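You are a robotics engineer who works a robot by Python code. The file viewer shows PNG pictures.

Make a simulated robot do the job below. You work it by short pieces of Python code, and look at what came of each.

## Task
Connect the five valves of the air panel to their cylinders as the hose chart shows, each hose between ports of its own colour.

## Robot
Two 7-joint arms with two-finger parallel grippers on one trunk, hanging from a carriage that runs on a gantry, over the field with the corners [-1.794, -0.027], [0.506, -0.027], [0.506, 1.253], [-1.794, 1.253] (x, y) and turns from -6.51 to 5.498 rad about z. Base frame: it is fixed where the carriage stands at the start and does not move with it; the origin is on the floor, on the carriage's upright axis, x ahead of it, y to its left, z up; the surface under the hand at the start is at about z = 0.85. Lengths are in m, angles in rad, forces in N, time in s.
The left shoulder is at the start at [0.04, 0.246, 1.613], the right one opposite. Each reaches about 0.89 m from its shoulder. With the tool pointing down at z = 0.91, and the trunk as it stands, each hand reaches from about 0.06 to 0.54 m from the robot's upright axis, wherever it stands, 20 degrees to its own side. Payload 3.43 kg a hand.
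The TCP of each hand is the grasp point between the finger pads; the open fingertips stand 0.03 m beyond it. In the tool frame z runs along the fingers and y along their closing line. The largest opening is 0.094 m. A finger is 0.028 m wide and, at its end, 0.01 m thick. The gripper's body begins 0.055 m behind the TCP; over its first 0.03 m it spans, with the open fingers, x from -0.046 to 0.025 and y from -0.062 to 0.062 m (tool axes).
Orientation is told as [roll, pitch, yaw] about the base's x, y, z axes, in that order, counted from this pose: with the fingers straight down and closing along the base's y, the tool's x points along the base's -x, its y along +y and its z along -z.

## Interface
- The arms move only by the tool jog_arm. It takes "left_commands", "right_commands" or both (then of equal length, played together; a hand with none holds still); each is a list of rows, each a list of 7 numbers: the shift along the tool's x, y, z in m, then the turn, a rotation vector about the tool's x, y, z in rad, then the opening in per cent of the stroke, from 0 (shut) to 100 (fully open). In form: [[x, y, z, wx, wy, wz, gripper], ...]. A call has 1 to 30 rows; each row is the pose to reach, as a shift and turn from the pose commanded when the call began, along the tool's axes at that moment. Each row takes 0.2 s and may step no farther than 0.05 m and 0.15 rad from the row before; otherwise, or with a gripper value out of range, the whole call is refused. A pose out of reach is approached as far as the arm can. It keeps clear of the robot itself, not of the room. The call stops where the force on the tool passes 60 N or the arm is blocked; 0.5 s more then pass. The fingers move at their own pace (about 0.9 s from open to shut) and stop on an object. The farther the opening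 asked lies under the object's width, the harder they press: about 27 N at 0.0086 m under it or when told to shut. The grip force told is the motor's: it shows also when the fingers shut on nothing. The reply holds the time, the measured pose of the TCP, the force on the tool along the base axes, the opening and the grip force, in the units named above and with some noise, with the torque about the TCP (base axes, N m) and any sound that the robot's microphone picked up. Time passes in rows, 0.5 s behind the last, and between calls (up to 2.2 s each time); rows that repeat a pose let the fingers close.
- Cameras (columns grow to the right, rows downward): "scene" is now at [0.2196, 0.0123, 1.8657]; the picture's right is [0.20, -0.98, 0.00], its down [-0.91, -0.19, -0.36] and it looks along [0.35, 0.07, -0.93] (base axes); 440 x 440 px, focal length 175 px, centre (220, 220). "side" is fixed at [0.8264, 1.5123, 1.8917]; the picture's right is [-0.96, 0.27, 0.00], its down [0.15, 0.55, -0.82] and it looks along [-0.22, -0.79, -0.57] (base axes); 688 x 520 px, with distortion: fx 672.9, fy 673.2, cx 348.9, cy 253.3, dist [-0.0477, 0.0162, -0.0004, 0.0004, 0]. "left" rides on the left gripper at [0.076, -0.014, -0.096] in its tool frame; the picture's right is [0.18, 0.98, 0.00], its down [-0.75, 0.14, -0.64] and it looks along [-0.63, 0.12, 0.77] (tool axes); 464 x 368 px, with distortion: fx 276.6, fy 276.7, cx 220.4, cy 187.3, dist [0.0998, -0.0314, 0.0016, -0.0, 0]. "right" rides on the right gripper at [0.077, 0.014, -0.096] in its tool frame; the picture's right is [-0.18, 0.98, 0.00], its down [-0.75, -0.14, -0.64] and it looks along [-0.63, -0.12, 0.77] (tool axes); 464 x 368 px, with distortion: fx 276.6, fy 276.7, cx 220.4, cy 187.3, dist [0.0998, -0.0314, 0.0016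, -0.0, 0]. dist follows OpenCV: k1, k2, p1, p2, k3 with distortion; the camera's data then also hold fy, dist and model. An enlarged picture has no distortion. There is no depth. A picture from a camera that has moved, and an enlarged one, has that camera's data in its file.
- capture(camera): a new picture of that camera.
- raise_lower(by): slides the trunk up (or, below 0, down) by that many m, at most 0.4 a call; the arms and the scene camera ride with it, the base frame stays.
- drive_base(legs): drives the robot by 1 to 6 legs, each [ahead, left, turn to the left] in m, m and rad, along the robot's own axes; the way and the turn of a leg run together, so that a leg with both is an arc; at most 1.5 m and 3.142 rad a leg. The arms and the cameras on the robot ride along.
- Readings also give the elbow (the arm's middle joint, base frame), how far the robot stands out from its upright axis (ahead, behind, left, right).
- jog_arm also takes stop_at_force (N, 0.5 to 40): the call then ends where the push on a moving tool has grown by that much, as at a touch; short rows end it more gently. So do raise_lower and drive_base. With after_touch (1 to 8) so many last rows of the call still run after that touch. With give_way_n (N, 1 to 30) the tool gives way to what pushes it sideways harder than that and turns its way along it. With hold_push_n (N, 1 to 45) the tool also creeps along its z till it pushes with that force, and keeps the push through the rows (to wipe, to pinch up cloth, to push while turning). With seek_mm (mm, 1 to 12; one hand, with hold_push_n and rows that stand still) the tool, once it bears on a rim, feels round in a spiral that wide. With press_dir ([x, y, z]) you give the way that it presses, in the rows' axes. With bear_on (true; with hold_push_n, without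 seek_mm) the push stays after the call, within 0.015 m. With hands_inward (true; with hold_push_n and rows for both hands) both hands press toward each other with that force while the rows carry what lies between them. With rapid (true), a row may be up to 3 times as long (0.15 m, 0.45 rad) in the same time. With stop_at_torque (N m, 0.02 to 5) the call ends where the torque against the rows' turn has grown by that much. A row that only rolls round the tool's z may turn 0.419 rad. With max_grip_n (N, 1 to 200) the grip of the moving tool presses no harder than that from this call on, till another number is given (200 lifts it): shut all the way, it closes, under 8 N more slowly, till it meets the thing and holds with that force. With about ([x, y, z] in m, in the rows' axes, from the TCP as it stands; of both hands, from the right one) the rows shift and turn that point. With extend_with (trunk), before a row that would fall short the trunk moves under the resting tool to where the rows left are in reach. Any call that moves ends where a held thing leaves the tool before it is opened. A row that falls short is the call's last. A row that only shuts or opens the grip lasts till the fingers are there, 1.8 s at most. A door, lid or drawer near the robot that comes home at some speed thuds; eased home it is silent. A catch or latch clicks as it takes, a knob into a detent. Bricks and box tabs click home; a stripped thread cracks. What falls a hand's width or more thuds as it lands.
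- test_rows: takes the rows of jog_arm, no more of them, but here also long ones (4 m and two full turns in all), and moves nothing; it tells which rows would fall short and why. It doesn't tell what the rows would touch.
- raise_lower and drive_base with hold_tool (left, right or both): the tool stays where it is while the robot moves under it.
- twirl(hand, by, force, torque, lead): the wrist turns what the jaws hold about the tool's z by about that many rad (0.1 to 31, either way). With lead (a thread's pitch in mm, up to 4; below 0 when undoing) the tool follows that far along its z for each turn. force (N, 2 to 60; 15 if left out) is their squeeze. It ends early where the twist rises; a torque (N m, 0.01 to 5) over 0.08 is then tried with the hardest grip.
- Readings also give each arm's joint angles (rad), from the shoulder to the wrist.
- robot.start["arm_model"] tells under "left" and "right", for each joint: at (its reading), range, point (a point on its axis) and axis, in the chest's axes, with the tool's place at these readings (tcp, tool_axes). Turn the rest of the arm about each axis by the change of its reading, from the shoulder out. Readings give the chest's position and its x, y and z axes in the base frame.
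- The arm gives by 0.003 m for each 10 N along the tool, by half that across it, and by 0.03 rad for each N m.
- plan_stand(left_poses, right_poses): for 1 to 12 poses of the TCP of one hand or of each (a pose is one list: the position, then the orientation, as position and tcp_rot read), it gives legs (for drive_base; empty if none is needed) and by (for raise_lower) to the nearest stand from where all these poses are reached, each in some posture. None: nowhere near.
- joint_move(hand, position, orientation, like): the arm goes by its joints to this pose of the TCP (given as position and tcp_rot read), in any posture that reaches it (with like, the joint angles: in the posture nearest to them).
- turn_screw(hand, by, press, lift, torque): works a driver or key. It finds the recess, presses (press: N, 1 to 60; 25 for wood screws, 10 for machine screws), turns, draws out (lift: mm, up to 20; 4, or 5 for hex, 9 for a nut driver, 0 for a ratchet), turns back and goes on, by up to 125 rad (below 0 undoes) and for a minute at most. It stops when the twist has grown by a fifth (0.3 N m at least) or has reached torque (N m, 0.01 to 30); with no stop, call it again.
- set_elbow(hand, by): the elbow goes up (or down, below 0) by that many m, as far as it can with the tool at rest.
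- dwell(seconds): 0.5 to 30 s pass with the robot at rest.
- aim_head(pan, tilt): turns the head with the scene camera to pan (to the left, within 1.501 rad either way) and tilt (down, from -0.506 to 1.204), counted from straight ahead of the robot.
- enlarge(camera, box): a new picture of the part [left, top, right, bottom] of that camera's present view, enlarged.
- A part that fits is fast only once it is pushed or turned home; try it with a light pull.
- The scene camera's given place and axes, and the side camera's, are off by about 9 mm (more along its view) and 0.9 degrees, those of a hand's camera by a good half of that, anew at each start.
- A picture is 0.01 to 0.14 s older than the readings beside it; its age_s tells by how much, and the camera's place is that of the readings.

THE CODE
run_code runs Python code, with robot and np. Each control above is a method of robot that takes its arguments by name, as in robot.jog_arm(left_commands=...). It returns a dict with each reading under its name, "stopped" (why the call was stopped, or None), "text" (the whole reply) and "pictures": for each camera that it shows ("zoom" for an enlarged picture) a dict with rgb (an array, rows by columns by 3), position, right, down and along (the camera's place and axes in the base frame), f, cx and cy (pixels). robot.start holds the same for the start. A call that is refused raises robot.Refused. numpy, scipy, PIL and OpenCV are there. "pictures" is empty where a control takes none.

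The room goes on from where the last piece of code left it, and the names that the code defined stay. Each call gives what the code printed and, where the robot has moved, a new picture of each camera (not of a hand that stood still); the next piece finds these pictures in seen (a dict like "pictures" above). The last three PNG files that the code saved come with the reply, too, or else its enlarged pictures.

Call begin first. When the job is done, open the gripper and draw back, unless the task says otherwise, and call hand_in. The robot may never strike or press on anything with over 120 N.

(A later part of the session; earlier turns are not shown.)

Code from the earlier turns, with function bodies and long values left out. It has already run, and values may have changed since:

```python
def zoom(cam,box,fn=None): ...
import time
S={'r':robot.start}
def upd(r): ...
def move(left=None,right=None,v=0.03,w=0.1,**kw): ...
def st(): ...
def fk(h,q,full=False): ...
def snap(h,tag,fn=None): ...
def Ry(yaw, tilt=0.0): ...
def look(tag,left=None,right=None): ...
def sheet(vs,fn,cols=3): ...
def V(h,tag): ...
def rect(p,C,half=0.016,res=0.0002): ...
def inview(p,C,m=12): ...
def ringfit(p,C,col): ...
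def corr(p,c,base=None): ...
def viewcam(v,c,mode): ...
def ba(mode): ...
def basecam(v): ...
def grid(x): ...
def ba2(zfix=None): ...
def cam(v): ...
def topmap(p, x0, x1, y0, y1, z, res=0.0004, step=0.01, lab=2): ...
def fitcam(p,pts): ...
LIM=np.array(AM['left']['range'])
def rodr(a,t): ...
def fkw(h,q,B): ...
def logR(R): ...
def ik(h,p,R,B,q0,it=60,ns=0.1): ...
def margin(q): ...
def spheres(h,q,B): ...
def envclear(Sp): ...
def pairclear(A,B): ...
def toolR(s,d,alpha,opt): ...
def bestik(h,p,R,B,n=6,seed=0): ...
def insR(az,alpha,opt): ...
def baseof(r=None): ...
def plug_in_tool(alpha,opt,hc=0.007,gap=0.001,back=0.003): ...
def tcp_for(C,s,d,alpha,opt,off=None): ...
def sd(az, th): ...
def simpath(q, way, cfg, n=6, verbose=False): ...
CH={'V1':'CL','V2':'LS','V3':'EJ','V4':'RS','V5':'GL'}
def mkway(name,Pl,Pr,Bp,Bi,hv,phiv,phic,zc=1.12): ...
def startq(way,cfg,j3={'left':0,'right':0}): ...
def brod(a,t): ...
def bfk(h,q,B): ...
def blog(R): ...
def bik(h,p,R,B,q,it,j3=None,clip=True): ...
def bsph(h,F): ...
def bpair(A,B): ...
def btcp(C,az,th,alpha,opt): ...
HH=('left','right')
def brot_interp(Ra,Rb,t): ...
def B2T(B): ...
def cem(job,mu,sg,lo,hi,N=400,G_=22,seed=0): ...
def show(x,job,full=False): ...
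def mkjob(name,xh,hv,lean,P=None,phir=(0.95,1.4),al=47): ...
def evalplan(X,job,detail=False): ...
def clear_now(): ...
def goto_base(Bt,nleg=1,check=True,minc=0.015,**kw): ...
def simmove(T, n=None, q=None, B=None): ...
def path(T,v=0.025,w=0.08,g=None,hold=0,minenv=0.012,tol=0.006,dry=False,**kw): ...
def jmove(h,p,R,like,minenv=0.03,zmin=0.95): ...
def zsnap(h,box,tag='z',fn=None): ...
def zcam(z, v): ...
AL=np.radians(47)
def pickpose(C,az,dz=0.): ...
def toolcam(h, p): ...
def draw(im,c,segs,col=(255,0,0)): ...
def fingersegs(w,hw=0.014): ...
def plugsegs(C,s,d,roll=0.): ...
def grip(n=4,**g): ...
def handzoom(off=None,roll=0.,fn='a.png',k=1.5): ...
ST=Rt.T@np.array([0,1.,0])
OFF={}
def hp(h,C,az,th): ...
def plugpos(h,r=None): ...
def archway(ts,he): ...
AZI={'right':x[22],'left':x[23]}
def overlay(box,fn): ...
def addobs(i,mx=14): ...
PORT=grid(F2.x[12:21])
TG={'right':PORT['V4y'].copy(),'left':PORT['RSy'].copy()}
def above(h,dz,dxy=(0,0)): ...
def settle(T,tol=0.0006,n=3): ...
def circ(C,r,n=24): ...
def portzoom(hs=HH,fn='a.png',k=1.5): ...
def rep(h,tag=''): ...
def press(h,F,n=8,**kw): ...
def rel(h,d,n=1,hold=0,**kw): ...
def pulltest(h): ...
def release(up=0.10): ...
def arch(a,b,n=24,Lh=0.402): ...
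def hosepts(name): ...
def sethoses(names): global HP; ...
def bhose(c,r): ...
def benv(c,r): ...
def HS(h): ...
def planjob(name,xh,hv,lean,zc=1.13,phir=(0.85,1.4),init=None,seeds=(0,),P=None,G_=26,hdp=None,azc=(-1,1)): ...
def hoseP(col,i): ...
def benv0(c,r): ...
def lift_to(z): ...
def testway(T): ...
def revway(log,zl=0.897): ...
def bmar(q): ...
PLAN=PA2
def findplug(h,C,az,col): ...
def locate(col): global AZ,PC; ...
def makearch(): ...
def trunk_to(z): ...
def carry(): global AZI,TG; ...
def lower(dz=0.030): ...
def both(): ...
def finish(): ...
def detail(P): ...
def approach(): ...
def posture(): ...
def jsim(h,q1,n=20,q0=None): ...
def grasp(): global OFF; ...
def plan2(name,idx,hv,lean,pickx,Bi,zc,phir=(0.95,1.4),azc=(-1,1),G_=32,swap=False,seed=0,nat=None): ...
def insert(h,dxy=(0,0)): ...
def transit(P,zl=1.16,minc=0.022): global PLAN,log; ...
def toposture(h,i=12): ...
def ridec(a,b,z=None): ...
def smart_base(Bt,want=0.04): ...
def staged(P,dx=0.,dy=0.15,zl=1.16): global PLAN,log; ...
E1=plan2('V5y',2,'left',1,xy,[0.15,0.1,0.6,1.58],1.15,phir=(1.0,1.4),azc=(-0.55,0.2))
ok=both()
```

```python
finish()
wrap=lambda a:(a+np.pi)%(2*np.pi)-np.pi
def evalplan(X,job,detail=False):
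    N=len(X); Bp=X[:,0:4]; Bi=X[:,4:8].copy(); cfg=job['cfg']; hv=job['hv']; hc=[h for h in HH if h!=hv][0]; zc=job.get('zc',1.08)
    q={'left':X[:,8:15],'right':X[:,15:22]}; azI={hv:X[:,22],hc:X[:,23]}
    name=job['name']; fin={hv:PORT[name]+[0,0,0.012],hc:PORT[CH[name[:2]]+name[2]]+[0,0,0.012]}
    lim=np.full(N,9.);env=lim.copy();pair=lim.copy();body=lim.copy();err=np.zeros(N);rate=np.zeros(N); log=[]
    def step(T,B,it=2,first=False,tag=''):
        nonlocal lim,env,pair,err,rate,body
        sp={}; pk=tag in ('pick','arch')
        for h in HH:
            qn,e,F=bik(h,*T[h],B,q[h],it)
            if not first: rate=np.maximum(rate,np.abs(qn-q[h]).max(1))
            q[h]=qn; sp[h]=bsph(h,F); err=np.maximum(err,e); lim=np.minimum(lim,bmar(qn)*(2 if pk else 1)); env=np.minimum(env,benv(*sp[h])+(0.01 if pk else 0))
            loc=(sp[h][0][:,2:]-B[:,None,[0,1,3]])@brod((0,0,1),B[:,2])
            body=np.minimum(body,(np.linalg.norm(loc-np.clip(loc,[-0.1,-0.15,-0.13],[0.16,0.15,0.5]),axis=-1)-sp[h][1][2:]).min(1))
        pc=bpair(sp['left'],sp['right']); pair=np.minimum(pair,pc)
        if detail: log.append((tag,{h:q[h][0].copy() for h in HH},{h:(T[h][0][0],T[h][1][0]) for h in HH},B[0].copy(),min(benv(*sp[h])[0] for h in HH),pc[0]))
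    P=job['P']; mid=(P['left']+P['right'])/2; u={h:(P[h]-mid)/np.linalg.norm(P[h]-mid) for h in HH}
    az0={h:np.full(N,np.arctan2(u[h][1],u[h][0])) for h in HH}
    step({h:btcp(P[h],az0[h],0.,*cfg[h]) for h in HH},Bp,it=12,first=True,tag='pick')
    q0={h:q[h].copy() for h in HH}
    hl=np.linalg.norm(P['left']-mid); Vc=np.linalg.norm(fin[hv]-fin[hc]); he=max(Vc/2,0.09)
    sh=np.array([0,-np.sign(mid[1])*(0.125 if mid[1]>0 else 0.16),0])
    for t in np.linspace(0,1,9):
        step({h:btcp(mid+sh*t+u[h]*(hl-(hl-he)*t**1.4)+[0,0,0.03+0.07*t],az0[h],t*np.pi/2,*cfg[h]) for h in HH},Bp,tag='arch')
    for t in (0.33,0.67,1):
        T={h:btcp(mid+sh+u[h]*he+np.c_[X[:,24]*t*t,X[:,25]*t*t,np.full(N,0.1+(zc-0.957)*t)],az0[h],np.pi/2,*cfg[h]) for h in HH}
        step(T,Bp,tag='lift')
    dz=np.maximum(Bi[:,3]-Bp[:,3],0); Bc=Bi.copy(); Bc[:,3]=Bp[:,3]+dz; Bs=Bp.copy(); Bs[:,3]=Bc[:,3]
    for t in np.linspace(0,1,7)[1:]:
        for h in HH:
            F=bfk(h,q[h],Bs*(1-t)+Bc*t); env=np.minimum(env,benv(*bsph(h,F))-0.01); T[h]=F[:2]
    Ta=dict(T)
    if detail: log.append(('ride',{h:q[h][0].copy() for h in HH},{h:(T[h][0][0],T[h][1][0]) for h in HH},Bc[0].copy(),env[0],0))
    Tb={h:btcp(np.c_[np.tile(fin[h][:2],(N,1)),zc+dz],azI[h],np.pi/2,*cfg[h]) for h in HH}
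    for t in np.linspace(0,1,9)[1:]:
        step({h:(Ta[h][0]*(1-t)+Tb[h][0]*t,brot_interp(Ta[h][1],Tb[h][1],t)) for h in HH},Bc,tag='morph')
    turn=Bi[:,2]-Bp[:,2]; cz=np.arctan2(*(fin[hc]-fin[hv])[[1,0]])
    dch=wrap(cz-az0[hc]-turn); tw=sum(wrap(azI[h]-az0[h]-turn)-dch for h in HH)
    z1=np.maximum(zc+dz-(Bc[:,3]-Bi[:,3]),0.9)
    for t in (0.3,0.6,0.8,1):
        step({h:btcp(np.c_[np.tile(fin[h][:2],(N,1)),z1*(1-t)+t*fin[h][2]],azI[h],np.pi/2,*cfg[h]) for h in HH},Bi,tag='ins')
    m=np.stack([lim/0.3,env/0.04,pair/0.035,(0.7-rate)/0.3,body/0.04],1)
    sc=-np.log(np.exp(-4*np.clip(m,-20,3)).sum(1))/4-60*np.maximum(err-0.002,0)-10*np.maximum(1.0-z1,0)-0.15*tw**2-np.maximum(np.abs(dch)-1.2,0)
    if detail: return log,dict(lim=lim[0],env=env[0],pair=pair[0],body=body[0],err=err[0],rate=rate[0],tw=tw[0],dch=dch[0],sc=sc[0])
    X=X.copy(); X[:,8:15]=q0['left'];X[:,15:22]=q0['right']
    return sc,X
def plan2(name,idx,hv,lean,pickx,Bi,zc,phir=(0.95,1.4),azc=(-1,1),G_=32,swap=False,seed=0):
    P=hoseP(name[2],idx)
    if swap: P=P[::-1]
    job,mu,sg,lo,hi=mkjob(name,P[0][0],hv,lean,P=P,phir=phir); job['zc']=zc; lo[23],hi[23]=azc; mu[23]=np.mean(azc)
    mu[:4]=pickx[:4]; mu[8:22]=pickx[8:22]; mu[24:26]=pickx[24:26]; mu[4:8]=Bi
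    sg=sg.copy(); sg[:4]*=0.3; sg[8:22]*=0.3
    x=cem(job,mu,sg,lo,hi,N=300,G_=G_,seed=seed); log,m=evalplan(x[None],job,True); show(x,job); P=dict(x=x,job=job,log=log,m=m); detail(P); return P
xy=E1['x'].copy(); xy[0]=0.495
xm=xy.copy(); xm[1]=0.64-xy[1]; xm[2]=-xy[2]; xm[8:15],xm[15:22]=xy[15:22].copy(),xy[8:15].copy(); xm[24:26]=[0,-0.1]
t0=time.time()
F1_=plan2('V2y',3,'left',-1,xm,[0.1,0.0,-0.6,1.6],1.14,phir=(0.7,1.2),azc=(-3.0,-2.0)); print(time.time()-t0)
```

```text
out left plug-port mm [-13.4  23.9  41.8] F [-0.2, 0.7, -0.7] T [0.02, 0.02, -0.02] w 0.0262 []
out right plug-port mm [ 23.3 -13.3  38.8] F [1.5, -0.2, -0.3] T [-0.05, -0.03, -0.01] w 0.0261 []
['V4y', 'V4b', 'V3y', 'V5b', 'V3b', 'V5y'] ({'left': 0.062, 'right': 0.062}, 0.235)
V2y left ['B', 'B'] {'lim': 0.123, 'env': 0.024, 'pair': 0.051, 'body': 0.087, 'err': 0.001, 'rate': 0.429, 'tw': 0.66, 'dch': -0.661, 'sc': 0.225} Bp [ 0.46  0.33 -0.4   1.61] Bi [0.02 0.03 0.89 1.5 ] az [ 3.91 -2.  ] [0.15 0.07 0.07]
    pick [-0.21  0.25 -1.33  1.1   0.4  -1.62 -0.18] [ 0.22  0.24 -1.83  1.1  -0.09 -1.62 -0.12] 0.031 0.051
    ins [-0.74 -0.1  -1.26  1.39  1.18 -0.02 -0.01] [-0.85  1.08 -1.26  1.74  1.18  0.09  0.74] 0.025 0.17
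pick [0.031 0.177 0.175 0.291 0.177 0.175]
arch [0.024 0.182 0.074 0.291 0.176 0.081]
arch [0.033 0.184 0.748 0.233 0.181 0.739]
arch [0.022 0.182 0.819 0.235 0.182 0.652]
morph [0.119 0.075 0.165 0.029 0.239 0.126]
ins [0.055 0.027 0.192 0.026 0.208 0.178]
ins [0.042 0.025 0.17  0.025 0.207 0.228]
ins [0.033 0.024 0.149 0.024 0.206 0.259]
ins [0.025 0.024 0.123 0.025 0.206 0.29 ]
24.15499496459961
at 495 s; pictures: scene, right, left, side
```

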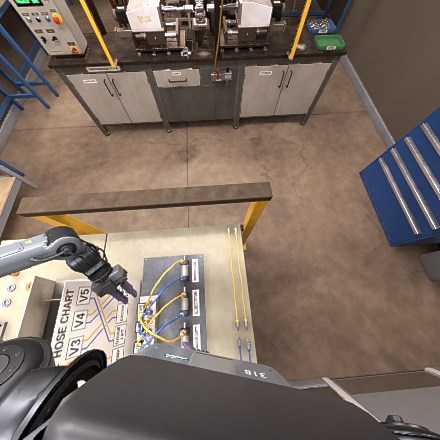

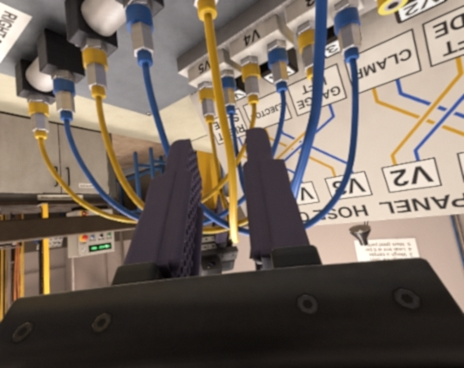

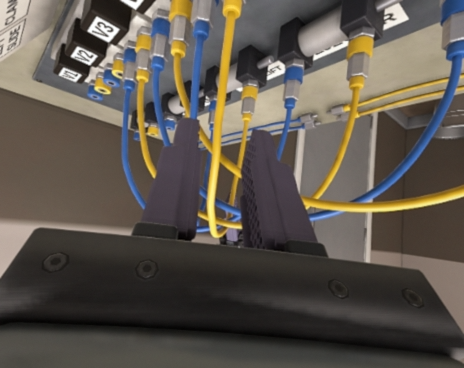

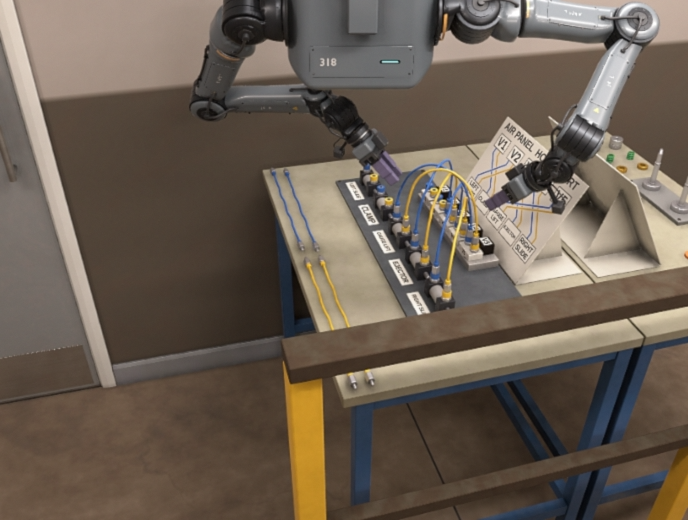

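```python
def static(name,hv,azv,azc,N=6000,seed=0):
    rg=np.random.default_rng(seed); hc=[h for h in HH if h!=hv][0]
    B=np.c_[rg.uniform(-0.25,0.5,N),rg.uniform(-0.02,0.35,N),rg.uniform(-np.pi,np.pi,N),rg.uniform(1.42,1.61,N)]
    az={hv:rg.uniform(*azv,N),hc:rg.uniform(*azc,N)}; C={hv:PORT[name],hc:PORT[CH[name[:2]]+name[2]]}; Q={};SC={};SP={}
    for h in HH:
        best=np.full(N,-9.); bq=np.zeros((N,7))
        for k in range(3):
            q0=np.clip(np.array([0,0.6,-1.0,1.4,0,-0.4,0])+rg.normal(size=(N,7))*np.array([.4,.3,.9,.3,.5,.6,.8]),LIM[:,0],LIM[:,1])
            q,e,F=bik(h,*btcp(C[h]+[0,0,0.012],az[h],np.pi/2,AL,'B'),B,q0,12)
            s=np.where(e<0.002,np.minimum(bmar(q)/0.35,benv(*bsph(h,F))/0.035),-9); m=s>best; best[m]=s[m]; bq[m]=q[m]
        Q[h]=bq;SC[h]=best;SP[h]=bsph(h,bfk(h,bq,B))
    s=np.minimum(np.minimum(SC['left'],SC['right']),bpair(SP['left'],SP['right'])/0.04)
    print(name,hv,azc,(s>0.6).sum())
    for i in np.argsort(-s)[:6]: print('  ',s[i].round(2),B[i].round(2),az[hv][i].round(2),az[hc][i].round(2),Q['left'][i].round(2),Q['right'][i].round(2))
t0=time.time()
for name in ('V2y','V2b'):
    for hv in HH:
        static(name,hv,(3.85,4.3),(-3.0,-2.2))
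        static(name,hv,(3.85,4.3),(-1.0,-0.4))
print(time.time()-t0)
```

```text
V2y left (-3.0, -2.2) 0
   0.51 [-0.03  0.1   1.77  1.6 ] 4.01 -2.93 [-0.79 -0.02 -1.1   1.02  0.52  0.25 -0.36] [-0.48  0.17 -2.11  0.85  0.44 -1.57 -2.82]
   0.39 [0.03 0.02 0.94 1.55] 3.88 -2.6 [-0.61 -0.04 -1.32  1.24  1.15 -0.09  0.15] [-1.02  0.59 -0.86  1.6   1.17 -0.03  0.88]
   0.38 [0.04 0.02 1.45 1.59] 3.92 -2.39 [-0.59  0.14 -1.33  1.27  0.8  -0.04 -0.01] [-0.97  0.08 -0.82  0.86  1.33  0.18  1.32]
   0.36 [ 0.16 -0.01  1.39  1.57] 4.01 -2.32 [-0.55  0.48 -1.44  1.57  0.98 -0.12  0.17] [-1.03 -0.1  -0.8   0.94  1.32  0.36  1.01]
   0.34 [ 0.24 -0.    0.87  1.56] 3.92 -2.81 [-0.96  0.25 -1.03  1.39  1.03  0.25  0.33] [-1.03  0.01 -0.87  1.15  1.3   0.26  0.88]
   0.34 [0.01 0.01 1.05 1.59] 3.95 -2.27 [-0.54 -0.1  -1.32  1.05  1.08 -0.08  0.25] [-0.85  0.64 -1.09  1.34  1.2   0.03  0.99]
V2y left (-1.0, -0.4) 57
   1.22 [0.31 0.06 1.44 1.6 ] 4.05 -0.56 [-0.72  0.59 -1.32  1.31  0.96  0.21  0.42] [-0.62  0.28 -1.81  0.87  0.95  0.17  0.15]
   1.17 [0.29 0.07 1.64 1.59] 4.19 -0.53 [-0.51  0.68 -1.61  1.41  1.06  0.04  0.46] [-0.72  0.09 -1.71  0.63  1.06  0.24  0.28]
   1.06 [0.27 0.07 1.45 1.61] 4.16 -0.72 [-0.68  0.47 -1.42  1.21  1.1   0.14  0.49] [-0.74  0.19 -1.65  0.63  1.06  0.35  0.34]
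   1.06 [ 0.43 -0.    1.59  1.49] 4.21 -0.64 [-0.54  1.18 -1.58  1.87  1.1   0.06  0.53] [-0.77  0.11 -1.62  1.24  0.99  0.01 -0.23]
   1.02 [0.42 0.03 1.61 1.49] 4.08 -0.55 [-0.52  1.19 -1.62  1.84  1.03  0.13  0.46] [-0.67  0.09 -1.86  1.14  1.11 -0.11 -0.1 ]
   0.97 [0.21 0.02 1.13 1.56] 4.06 -0.78 [-0.8   0.32 -1.27  1.41  1.13  0.08  0.31] [-0.4   0.86 -1.87  1.53  0.82  0.14  0.05]
V2y right (-3.0, -2.2) 0
   0.49 [ 0.26  0.18 -2.07  1.52] 4.26 -2.35 [ 1.2   0.07 -2.37  0.95 -1.3   0.6  -0.99] [ 1.09 -0.02 -2.13  1.18 -1.17  0.45 -0.39]
   0.45 [ 0.01  0.06 -1.75  1.57] 4.07 -2.49 [ 1.02  0.33 -2.28  1.3  -1.31 -0.04 -1.17] [ 0.45 -0.01 -1.65  1.18 -1.04 -0.22 -0.14]
   0.45 [ 0.16  0.15 -2.12  1.47] 4.06 -2.59 [ 1.31  0.43 -2.3   1.61 -1.31  0.24 -0.87] [ 0.93  0.04 -1.82  1.44 -1.28  0.15 -0.09]
   0.44 [ 0.24 -0.   -2.23  1.57] 4.01 -2.85 [ 0.96 -0.01 -2.32  1.29 -1.25  0.13 -0.75] [ 0.9   0.23 -2.23  1.51 -0.9   0.12 -0.24]
   0.26 [ 0.19 -0.01 -1.87  1.51] 4.02 -2.75 [ 1.11 -0.11 -2.32  1.5  -1.37  0.14 -0.74] [ 0.94  0.41 -2.27  1.92 -0.65 -0.11  0.12]
   0.26 [-0.15  0.09 -1.03  1.59] 4.3 -2.46 [ 0.54 -0.03 -0.98  0.58  0.17 -1.56  2.31] [ 0.63 -0.11 -1.66  0.83 -0.78  0.08  0.09]
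V2y right (-1.0, -0.4) 75
   1.4 [ 0.12  0.01 -1.35  1.58] 4.29 -0.7 [ 0.81  0.47 -1.8   1.19 -0.98  0.32 -0.29] [ 0.6   0.37 -2.    1.58 -0.63 -0.13  0.02]
   1.32 [ 0.24  0.15 -1.44  1.59] 4.25 -0.53 [ 0.81  0.1  -1.69  0.66 -0.96  0.44 -0.18] [ 0.7   0.61 -1.86  1.46 -0.85  0.14 -0.26]
   1.28 [ 0.09 -0.02 -1.44  1.58] 4.28 -0.82 [ 0.79  0.64 -1.83  1.32 -0.94  0.29 -0.35] [ 0.39  0.29 -1.74  1.47 -0.85 -0.28 -0.13]
   1.22 [ 0.42  0.02 -1.84  1.54] 4.24 -0.81 [ 0.49  0.32 -1.28  1.35 -1.   -0.16  0.04] [ 0.89  0.83 -2.04  1.68 -1.04  0.09 -0.57]
   1.19 [ 0.41  0.01 -1.52  1.5 ] 4.26 -0.6 [ 0.69  0.21 -1.59  1.43 -0.89 -0.1   0.27] [ 0.81  1.13 -2.15  1.96 -0.74 -0.01 -0.45]
   1.15 [ 0.45  0.08 -1.53  1.47] 4.29 -0.6 [ 0.79  0.07 -1.49  1.24 -1.01 -0.02  0.28] [ 1.06  1.18 -2.16  1.94 -0.95  0.14 -0.5 ]
V2b left (-3.0, -2.2) 0
   0.55 [-0.08  0.11  1.76  1.51] 3.86 -2.87 [-0.86  0.03 -1.35  1.2   0.69  0.09 -0.47] [-0.61  0.02 -2.19  0.61 -0.93 -1.56 -1.43]
   0.47 [0.05 0.01 1.79 1.61] 4.09 -2.96 [-0.4   0.25 -1.7   1.2   0.91 -0.14  0.18] [-0.48 -0.01 -2.01  0.72  0.36 -1.58 -2.84]
   0.28 [-0.05 -0.01  1.86  1.58] 4.18 -2.68 [-0.5   0.01 -1.64  1.07  0.93 -0.14  0.05] [-0.44  0.04 -2.06  0.76 -0.84 -1.66 -1.77]
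   0.22 [-0.04 -0.    1.76  1.58] 4.21 -2.36 [-0.41 -0.08 -1.87  0.91  1.1  -0.3   0.31] [-0.55 -0.12 -2.43  0.36 -0.94 -1.56 -1.8 ]
   0.21 [-0.06  0.13  1.63  1.54] 3.94 -2.99 [-0.86 -0.12 -1.27  0.91  0.78  0.3  -0.25] [-0.54  0.09 -2.22  0.68 -0.8  -1.52 -1.56]
   0.18 [-0.01  0.13  1.67  1.52] 3.93 -2.73 [-1.09  0.06 -0.96  1.31  0.43  0.31 -0.6 ] [-0.65  0.04 -2.38  0.65  0.26 -1.72 -2.65]
V2b left (-1.0, -0.4) 20
   0.87 [0.04 0.02 1.45 1.59] 3.92 -0.54 [-0.64  0.1  -1.33  1.18  0.83  0.03 -0.01] [-0.85  0.68 -1.27  0.9   0.74  0.73  0.16]
   0.84 [0.02 0.03 1.42 1.54] 3.86 -0.43 [-0.77  0.12 -1.26  1.4   0.77  0.01 -0.24] [-0.77  0.93 -1.54  1.18  0.84  0.58  0.12]
   0.81 [0.1  0.04 1.46 1.58] 4.24 -0.53 [-0.67  0.1  -1.48  1.08  1.18  0.02  0.32] [-0.75  0.57 -1.68  0.81  1.08  0.48  0.34]
   0.81 [ 0.15 -0.02  1.06  1.56] 4.15 -0.62 [-0.87  0.05 -1.07  1.33  1.07  0.17  0.23] [-0.37  1.09 -1.74  1.59  0.52  0.29 -0.09]
   0.8 [ 0.06 -0.01  1.67  1.61] 3.94 -0.68 [-0.64  0.24 -1.2   1.33  0.56  0.01 -0.17] [-0.87  0.18 -0.96  0.36  0.91  1.01  0.41]
   0.78 [0.05 0.11 1.38 1.58] 3.89 -0.59 [-0.77 -0.01 -1.29  0.97  0.89  0.24  0.02] [-0.87  0.39 -1.12  0.31  0.88  1.09  0.29]
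V2b right (-3.0, -2.2) 0
   0.5 [ 0.01  0.06 -1.75  1.57] 4.07 -2.49 [ 1.08  0.22 -2.39  1.05 -1.28  0.16 -1.33] [ 0.51 -0.06 -1.64  1.08 -1.07 -0.15 -0.16]
   0.45 [ 0.16  0.15 -2.12  1.47] 4.06 -2.59 [ 1.37  0.38 -2.39  1.39 -1.31  0.36 -1.08] [ 0.97 -0.04 -1.82  1.29 -1.3   0.22 -0.15]
   0.43 [ 0.4   0.09 -2.4   1.54] 3.9 -2.3 [ 1.11  0.08 -2.36  0.72 -1.21  0.81 -0.83] [ 1.07 -0.01 -2.19  0.87 -1.25  0.58 -0.69]
   0.36 [ 0.07  0.17 -1.58  1.54] 4.07 -2.54 [ 0.77 -0.1  -0.59  0.23 -0.82 -1.62 -2.87] [ 0.81  0.18 -1.78  1.26 -0.95  0.15  0.03]
   0.35 [ 0.29 -0.01 -2.34  1.6 ] 4.24 -2.76 [ 0.99 -0.02 -2.44  1.02 -1.11  0.4  -0.83] [ 0.82  0.02 -2.13  1.07 -1.24  0.15 -0.71]
   0.3 [ 0.36 -0.   -2.42  1.56] 4.12 -2.85 [ 1.12 -0.05 -2.46  1.09 -1.13  0.5  -0.79] [ 1.05  0.06 -2.28  1.21 -1.14  0.36 -0.62]
V2b right (-1.0, -0.4) 53
   1.3 [ 0.25  0.04 -1.7   1.55] 4.19 -0.5 [ 0.43  0.59 -1.11  1.35 -1.01 -0.   -0.06] [ 0.78  0.56 -1.95  1.65 -0.92  0.03 -0.21]
   1.24 [ 0.25  0.01 -1.26  1.51] 4.27 -0.59 [ 1.09  0.18 -2.03  1.28 -0.76  0.42  0.23] [ 0.08  0.92 -1.25  1.98 -0.97 -0.29 -0.24]
   1.19 [ 0.28  0.06 -1.78  1.52] 4.08 -0.44 [ 0.61  0.74 -1.39  1.55 -0.77  0.08  0.25] [ 0.85  0.64 -1.88  1.73 -1.01  0.07 -0.17]
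   1.09 [ 0.32  0.06 -1.43  1.45] 4.12 -0.67 [ 1.21  0.16 -2.    1.33 -0.74  0.47  0.4 ] [ 0.32  1.15 -1.31  2.11 -1.05 -0.07 -0.18]
   1.07 [ 0.27  0.16 -1.79  1.55] 4.23 -0.51 [ 0.97  0.53 -1.9   1.1  -0.55  0.52  0.33] [ 1.07  0.25 -2.19  1.31 -0.9   0.44 -0.23]
   1.07 [ 0.38  0.12 -1.65  1.5 ] 4.17 -0.61 [ 1.16  0.17 -2.09  1.12 -0.5   0.53  0.57] [ 0.95  0.87 -1.87  1.69 -1.09  0.22 -0.38]
59.22787404060364
at 495 s; pictures: none, as the robot has not moved
```

```python
def evalplan(X,job,detail=False):
    N=len(X); Bp=X[:,0:4]; Bi=X[:,4:8].copy(); cfg=job['cfg']; hv=job['hv']; hc=[h for h in HH if h!=hv][0]; zc=job.get('zc',1.08)
    q={'left':X[:,8:15],'right':X[:,15:22]}; azI={hv:X[:,22],hc:X[:,23]}
    name=job['name']; fin={hv:PORT[name]+[0,0,0.012],hc:PORT[CH[name[:2]]+name[2]]+[0,0,0.012]}
    lim=np.full(N,9.);env=lim.copy();pair=lim.copy();body=lim.copy();err=np.zeros(N);rate=np.zeros(N); log=[]
    def step(T,B,it=2,first=False,tag=''):
        nonlocal lim,env,pair,err,rate,body
        sp={}; pk=tag in ('pick','arch')
        for h in HH:
            qn,e,F=bik(h,*T[h],B,q[h],it)
            if not first: rate=np.maximum(rate,np.abs(qn-q[h]).max(1))
            q[h]=qn; sp[h]=bsph(h,F); err=np.maximum(err,e); lim=np.minimum(lim,bmar(qn)*(1.6 if pk else 1)); env=np.minimum(env,benv(*sp[h])+(0.005 if pk else 0))
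            loc=(sp[h][0][:,2:]-B[:,None,[0,1,3]])@brod((0,0,1),B[:,2])
            body=np.minimum(body,(np.linalg.norm(loc-np.clip(loc,[-0.1,-0.15,-0.13],[0.16,0.15,0.5]),axis=-1)-sp[h][1][2:]).min(1))
        pc=bpair(sp['left'],sp['right']); pair=np.minimum(pair,pc)
        if detail: log.append((tag,{h:q[h][0].copy() for h in HH},{h:(T[h][0][0],T[h][1][0]) for h in HH},B[0].copy(),min(benv(*sp[h])[0] for h in HH),pc[0]))
    P=job['P']; mid=(P['left']+P['right'])/2; u={h:(P[h]-mid)/np.linalg.norm(P[h]-mid) for h in HH}
    az0={h:np.full(N,np.arctan2(u[h][1],u[h][0])) for h in HH}
    step({h:btcp(P[h],az0[h],0.,*cfg[h]) for h in HH},Bp,it=12,first=True,tag='pick')
    q0={h:q[h].copy() for h in HH}
    hl=np.linalg.norm(P['left']-mid); Vc=np.linalg.norm(fin[hv]-fin[hc]); he=max(Vc/2,0.09)
    sh=np.array([0,-np.sign(mid[1])*(0.125 if mid[1]>0 else 0.16),0])
    for t in np.linspace(0,1,9):
        step({h:btcp(mid+sh*t+u[h]*(hl-(hl-he)*t**1.4)+[0,0,0.03+0.07*t],az0[h],t*np.pi/2,*cfg[h]) for h in HH},Bp,tag='arch')
    for t in (0.33,0.67,1):
        T={h:btcp(mid+sh+u[h]*he+np.c_[X[:,24]*t*t,X[:,25]*t*t,np.full(N,0.1+(zc-0.957)*t)],az0[h],np.pi/2,*cfg[h]) for h in HH}
        step(T,Bp,tag='lift')
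    dz=np.maximum(Bi[:,3]-Bp[:,3],0); Bc=Bi.copy(); Bc[:,3]=Bp[:,3]+dz; Bs=Bp.copy(); Bs[:,3]=Bc[:,3]
    for t in np.linspace(0,1,9)[1:]:
        for h in HH:
            F=bfk(h,q[h],Bs*(1-t)+Bc*t); env=np.minimum(env,benv(*bsph(h,F))-0.01); T[h]=F[:2]
    if detail: log.append(('ride',{h:q[h][0].copy() for h in HH},{h:(T[h][0][0],T[h][1][0]) for h in HH},Bc[0].copy(),env[0],0))
    m0=sum(T[h][0]+T[h][1]@plug_in_tool(*cfg[h]) for h in HH)/2; m1=np.c_[np.tile(((fin[hv]+fin[hc])/2)[:2],(N,1)),zc+dz]
    turn=Bi[:,2]-Bp[:,2]; cz=np.arctan2(*(fin[hc]-fin[hv])[[1,0]]); dch=wrap(cz-az0[hc]-turn)
    psi={hc:wrap(azI[hc]-cz),hv:wrap(azI[hv]-cz-np.pi)}; tw=psi[hc]+psi[hv]
    for t in np.linspace(0,1,9)[1:]:
        T={}
        for h in HH:
            a=az0[h]+turn+dch*t; T[h]=btcp(m0*(1-t)+m1*t+(he*(1-t)+Vc/2*t)*np.c_[np.cos(a),np.sin(a),0*a],a+psi[h]*t,np.pi/2,*cfg[h])
        step(T,Bc,tag='morph')
    z1=np.maximum(zc+dz-(Bc[:,3]-Bi[:,3]),0.9)
    for t in (0.3,0.6,0.8,1):
        step({h:btcp(np.c_[np.tile(fin[h][:2],(N,1)),z1*(1-t)+t*fin[h][2]],azI[h],np.pi/2,*cfg[h]) for h in HH},Bi,tag='ins')
    m=np.stack([lim/0.3,env/0.04,pair/0.035,(0.7-rate)/0.3,body/0.04],1)
    sc=-np.log(np.exp(-4*np.clip(m,-20,3)).sum(1))/4-60*np.maximum(err-0.002,0)-10*np.maximum(1.0-z1,0)-0.06*tw**2-np.maximum(np.abs(dch)-2.6,0)
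    if detail: return log,dict(lim=lim[0],env=env[0],pair=pair[0],body=body[0],err=err[0],rate=rate[0],tw=tw[0],dch=dch[0],sc=sc[0])
    X=X.copy(); X[:,8:15]=q0['left'];X[:,15:22]=q0['right']
    return sc,X
def carry():
    global TG,AZI
    x=PLAN['x']; job=PLAN['job']; name=job['name']; hv=job['hv']; hc=[h for h in HH if h!=hv][0]
    TG={hv:PORT[name].copy(),hc:PORT[CH[name[:2]]+name[2]].copy()}; AZI={hv:x[22],hc:x[23]}
    if x[7]>baseof()[3]: trunk_to(x[7])
    b=np.array(S['r']['robot x, y, heading']); goto_base(x[4:8],min(6,int(abs(x[6]-b[2])/0.5)+1),minc=0.025); upd(robot.dwell(seconds=0.5))
    T={h:[l[2][h] for l in PLAN['log'] if l[0]=='morph'] for h in HH}
    for h in HH: T[h][-1]=hp(h,np.r_[TG[h][:2],plugpos(h)[2]],AZI[h],np.pi/2)
    print(simmove(T)); assert 'every row' in testway(T)
    path(T,v=0.018,w=0.07)
def sink():
    if PLAN['x'][7]<baseof()[3]-0.006: trunk_to(PLAN['x'][7])
t0=time.time()
F2_=plan2('V2y',3,'right',-1,xy,[0.2,0.1,-1.4,1.58],1.14,phir=(0.8,1.2),azc=(-1.15,-0.6),G_=36); print(time.time()-t0)
```

```text
V2y right ['B', 'B'] {'lim': 0.227, 'env': 0.029, 'pair': 0.052, 'body': 0.101, 'err': 0.0, 'rate': 0.39, 'tw': 1.726, 'dch': -0.433, 'sc': 0.349} Bp [0.5  0.21 0.92 1.61] Bi [ 0.06 -0.02 -1.16  1.6 ] az [ 4.13 -1.15] [-0.03  0.15  0.07]
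    pick [ 0.58  0.1  -2.27  1.03 -0.66 -1.34  0.26] [-0.33 -0.07 -0.96  0.9   0.48 -1.54 -0.07] 0.031 0.052
    ins [ 0.98  0.03 -2.34  0.83 -1.06  0.62 -0.65] [ 0.17  0.4  -1.56  1.51 -0.56 -0.34 -0.12] 0.029 0.183
pick [0.031 0.178 0.298 0.292 0.177 0.172]
arch [0.024 0.183 0.356 0.292 0.176 0.142]
lift [0.03  0.217 0.557 0.242 0.201 0.365]
ins [0.049 0.206 0.228 0.029 0.026 0.806]
27.622625589370728
at 495 s; pictures: none, as the robot has not moved
```

```python
staged(F2_,dx=0,dy=0,zl=1.175); approach()
```

```text
ride clearance 0.092
base [0.4952, 0.2129, 0.92] want [0.496 0.213 0.922]
right [-0.66  0.55 -1.59  2.09  1.14 -0.22 -0.37] [0.] {'env': 0.211, 'pair': 0.234, 'zmin': 1.117}
  got [-0.668, 0.545, -1.581, 2.08, 1.136, -0.22, -0.363] [ 0.0002  0.0001 -0.0014]
left [ 1.21  0.92 -1.98  2.   -0.95  0.27  0.06] [0.] {'env': 0.042, 'pair': 0.235, 'zmin': 1.117}
  got [1.218, 0.918, -1.995, 2.004, -0.939, 0.276, 0.065] [-0.0007 -0.0004 -0.0005]
({'lim': 0.145, 'env': 0.02, 'pair': 0.052, 'err': 0.0}, {'left': array([ 0.6 ,  0.09, -2.27,  1.05, -0.74, -1.34,  0.34]), 'right': array([-0.33, -0.07, -0.98,  0.92,  0.53, -1.56, -0.11])})
every row is in reach
({'left': 0.026, 'right': 0.201}, 0.05)
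left plug [0.5131 0.5403 0.858 ] shift mm -1.2 -0.1 collar w 13.1
right plug [0.5125 0.0994 0.858 ] shift mm -1.9 -0.5 collar w 12.8
at 511 s; pictures: scene, right, left, side, a.png
```

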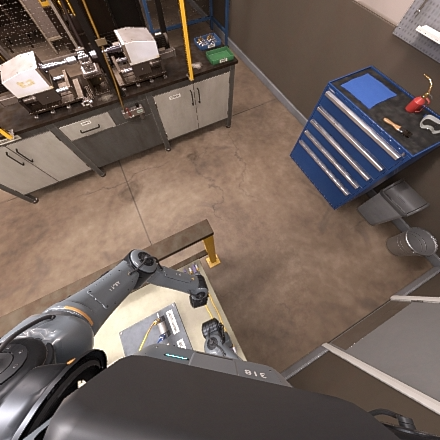

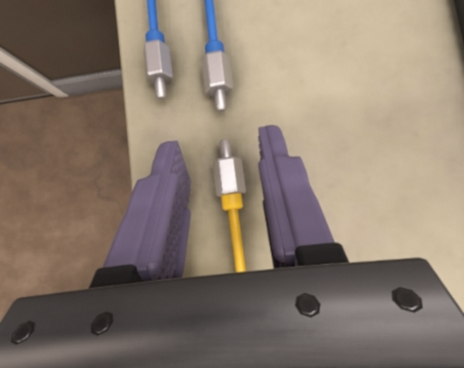

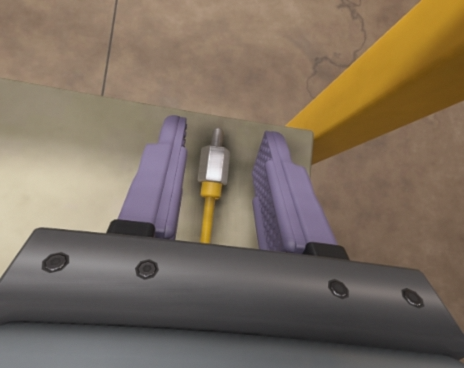

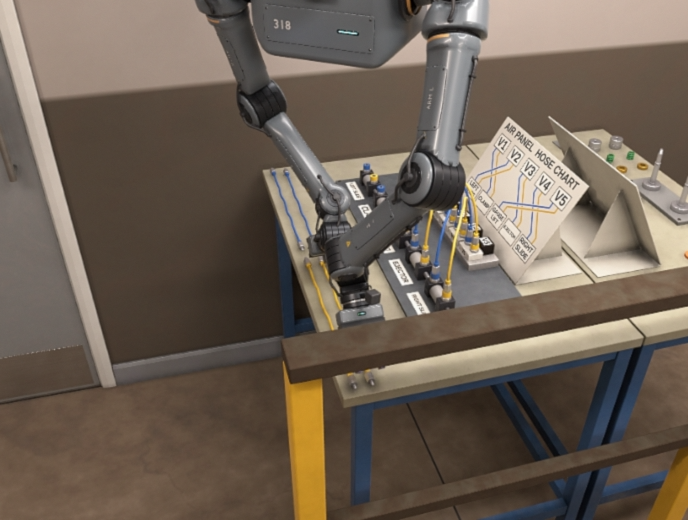

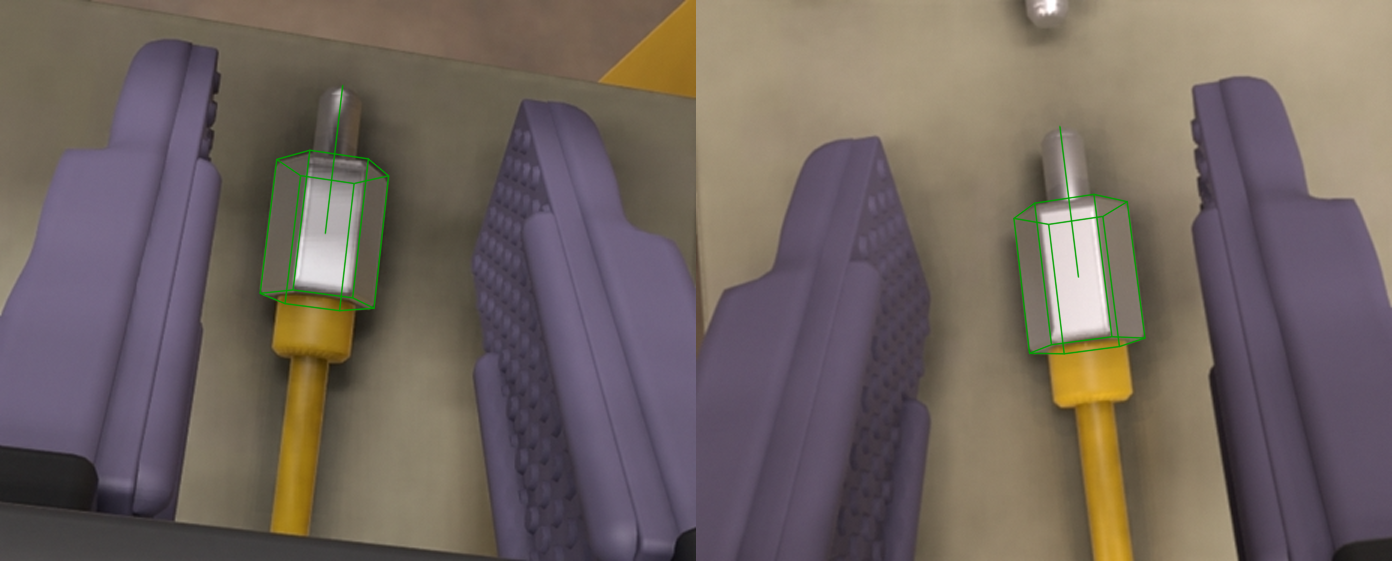

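```python
grasp(); makearch()
```

```text
left pos err [1.7 0.1 0.5] [-0.5, -0.9, -0.6]
right pos err [1.5 0.6 1. ] [0.2, 0.9, 0.4]
OFF {'left': array([-0.0063,  0.    ,  0.0279]), 'right': array([-0.0072,  0.    ,  0.0271])} [0.0171, 0.017] [[-0.4, -0.7, 0.5], [0.5, -0.5, 0.3]]
({'lim': 0.127, 'env': 0.02, 'pair': 0.046, 'err': 0.0}, {'left': array([ 1.23,  0.92, -2.  ,  2.  , -0.94,  0.29,  0.06]), 'right': array([-0.67,  0.54, -1.59,  2.1 ,  1.14, -0.23, -0.38])})
every row is in reach
left p [0.4863, 0.4898, 1.1594] rpy [0.004, -0.749, -1.573] F [0.1, -0.6, 0.5] w 0.017 gf 27.0 q [1.253, 0.92, -2.023, 2.009, -0.927, 0.288, 0.068]
right p [0.4849, 0.1952, 1.156] rpy [0.0, -0.747, 1.571] F [0.2, -0.6, 0.0] w 0.017 gf 26.8 q [-0.667, 0.541, -1.587, 2.093, 1.141, -0.227, -0.382]
base [0.4955, 0.2133, 0.92] chest [0.4961, 0.2095, 1.6065] t 525.3
({'left': 0.049, 'right': 0.235}, 0.236)
at 525 s; pictures: scene, right, left, side, a.png
```

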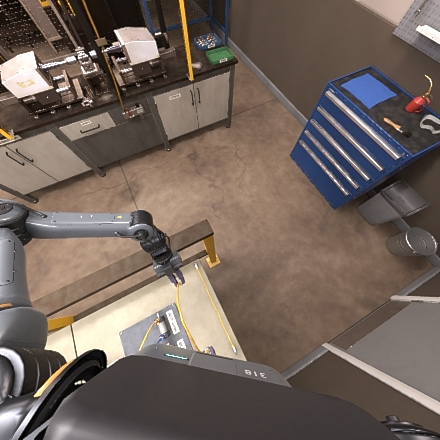

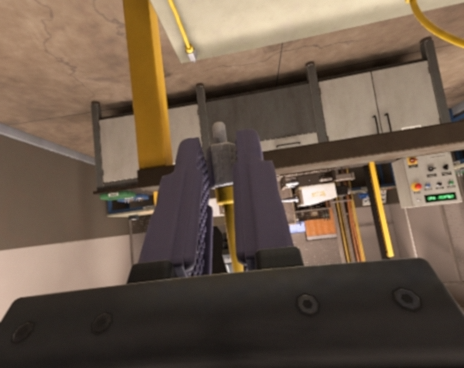

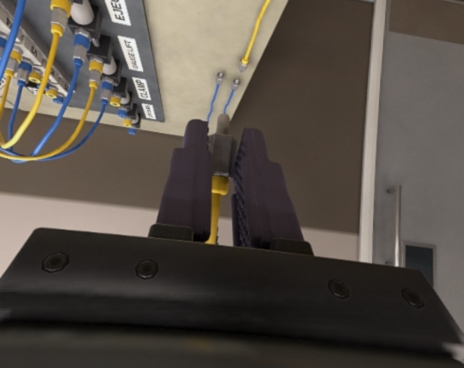

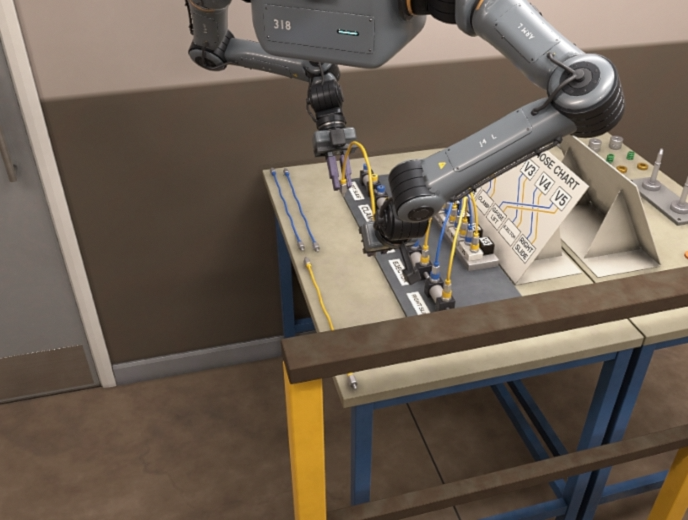

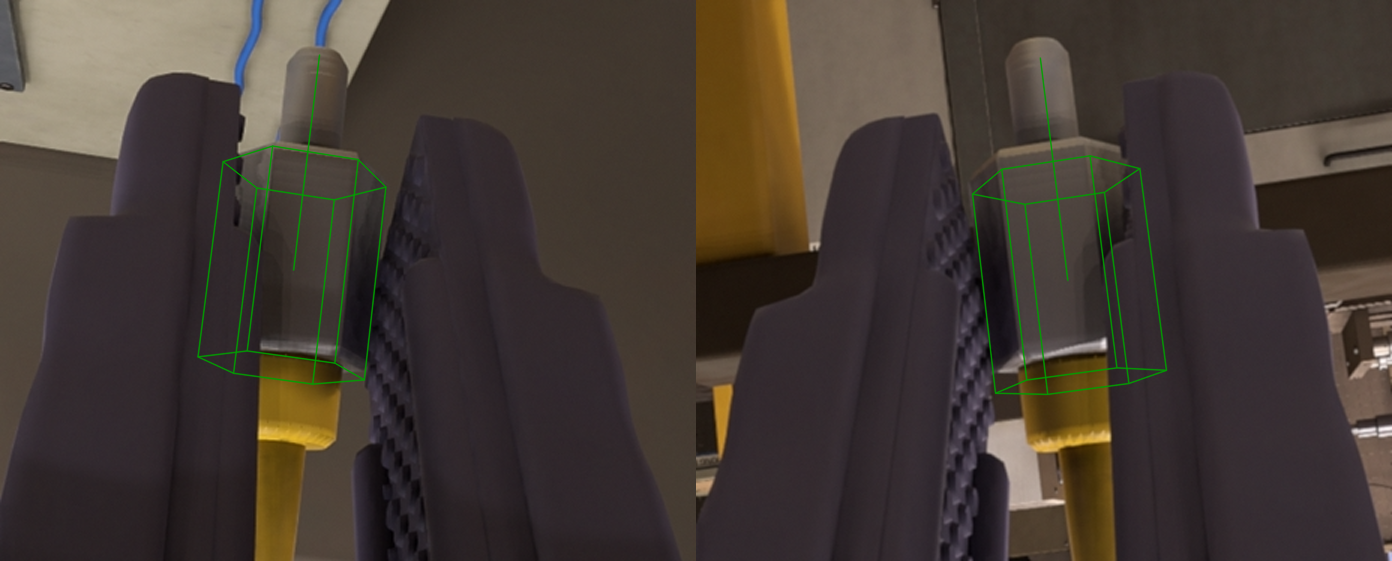

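```python
OFF['left']=OFF['left']+0.001*ST; OFF['right']=OFF['right']+0.0024*ST
carry(); st(); print(clear_now()); handzoom(OFF); zoom('side',[340,60,520,270],'b.png');
```

```text
ride clearance 0.039
base [0.0648, -0.0188, -1.161] want [ 0.063 -0.02  -1.161]
({'lim': 0.22, 'env': 0.048, 'pair': 0.182, 'err': 0.0}, {'left': array([ 1.39,  0.38, -2.11,  1.67, -1.2 ,  0.49, -0.32]), 'right': array([ 0.28,  0.52, -1.5 ,  2.18, -0.91, -0.67,  0.41])})
every row is in reach
left p [0.291, -0.2182, 1.1578] rpy [0.008, -0.752, 1.995] F [0.4, 0.1, -0.6] w 0.017 gf 27.0 q [1.375, 0.389, -2.093, 1.667, -1.211, 0.485, -0.325]
right p [0.1236, -0.0158, 1.1555] rpy [-0.004, -0.755, 0.99] F [-0.1, 0.2, -1.4] w 0.017 gf 26.9 q [0.278, 0.522, -1.492, 2.176, -0.909, -0.667, 0.4]
base [0.0645, -0.0189, -1.163] chest [0.0636, -0.0209, 1.6078] t 538.0
({'left': 0.049, 'right': 0.101}, 0.181)
at 538 s; pictures: scene, right, left, side, a.png, b.png
```

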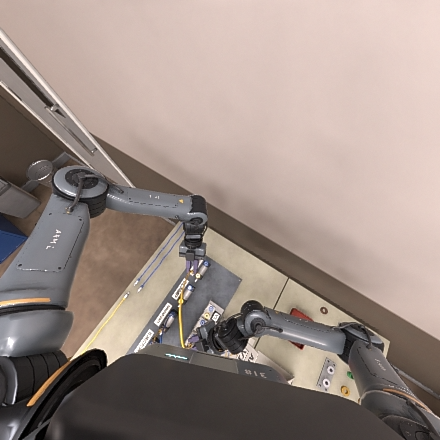

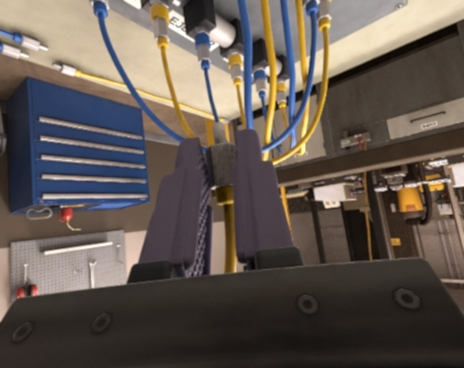

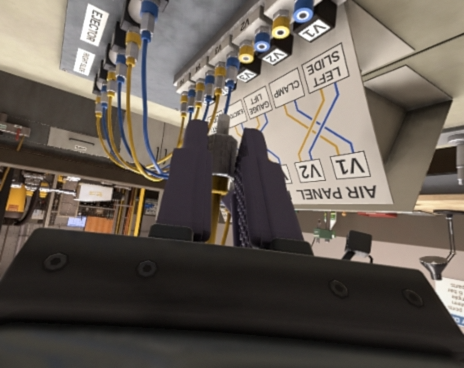

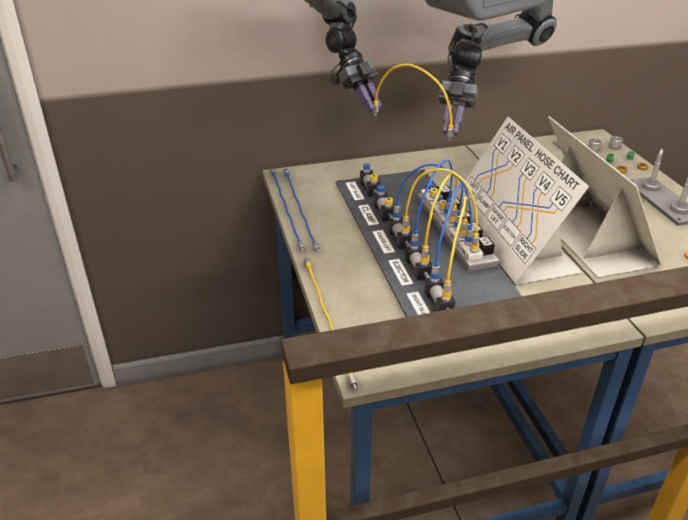

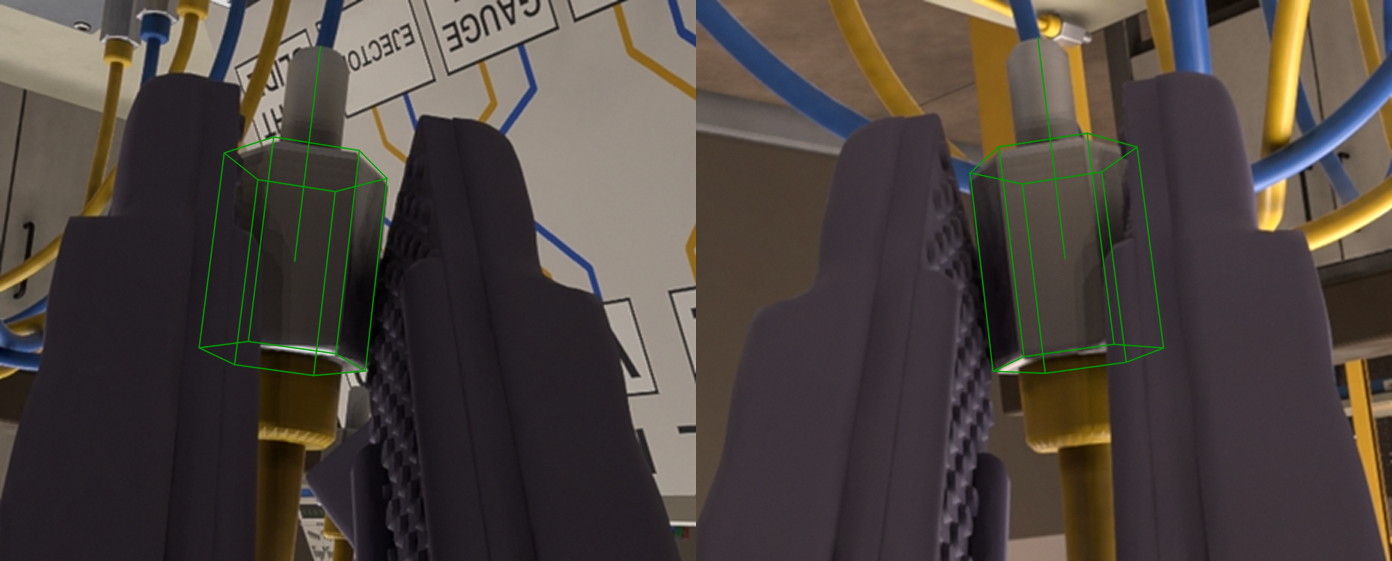

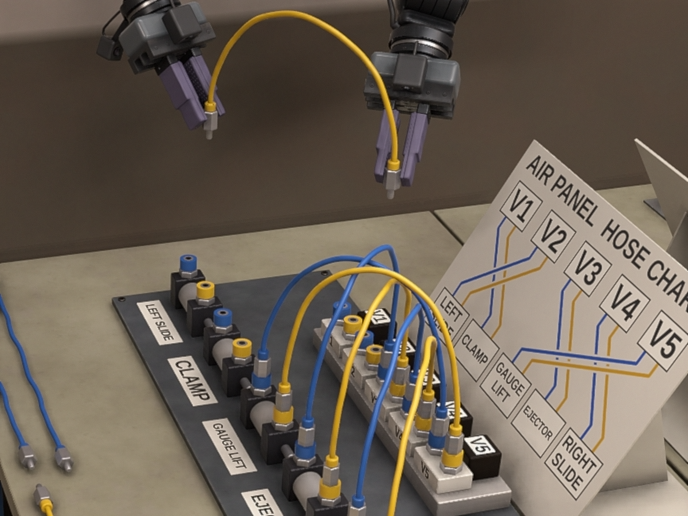

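```python
sink(); lower(); zoom('side',[340,100,520,290],'b.png');
```

```text
({'lim': 0.194, 'env': 0.029, 'pair': 0.182, 'err': 0.0}, {'left': array([ 1.  ,  0.03, -2.37,  0.87, -1.01,  0.64, -0.61]), 'right': array([ 0.18,  0.41, -1.57,  1.52, -0.56, -0.34, -0.12])})
every row is in reach
 left plug-port mm [-0.4  1.3 30.8] F [0.2, -0.3, 0.4] T [0.0, -0.05, 0.03] w 0.017 []
 right plug-port mm [ 0.4 -0.7 30.4] F [0.3, 0.8, -0.3] T [0.01, 0.03, -0.03] w 0.017 []
({'left': 0.047, 'right': 0.039}, 0.181)
at 544 s; pictures: scene, right, left, side, a.png, b.png
```

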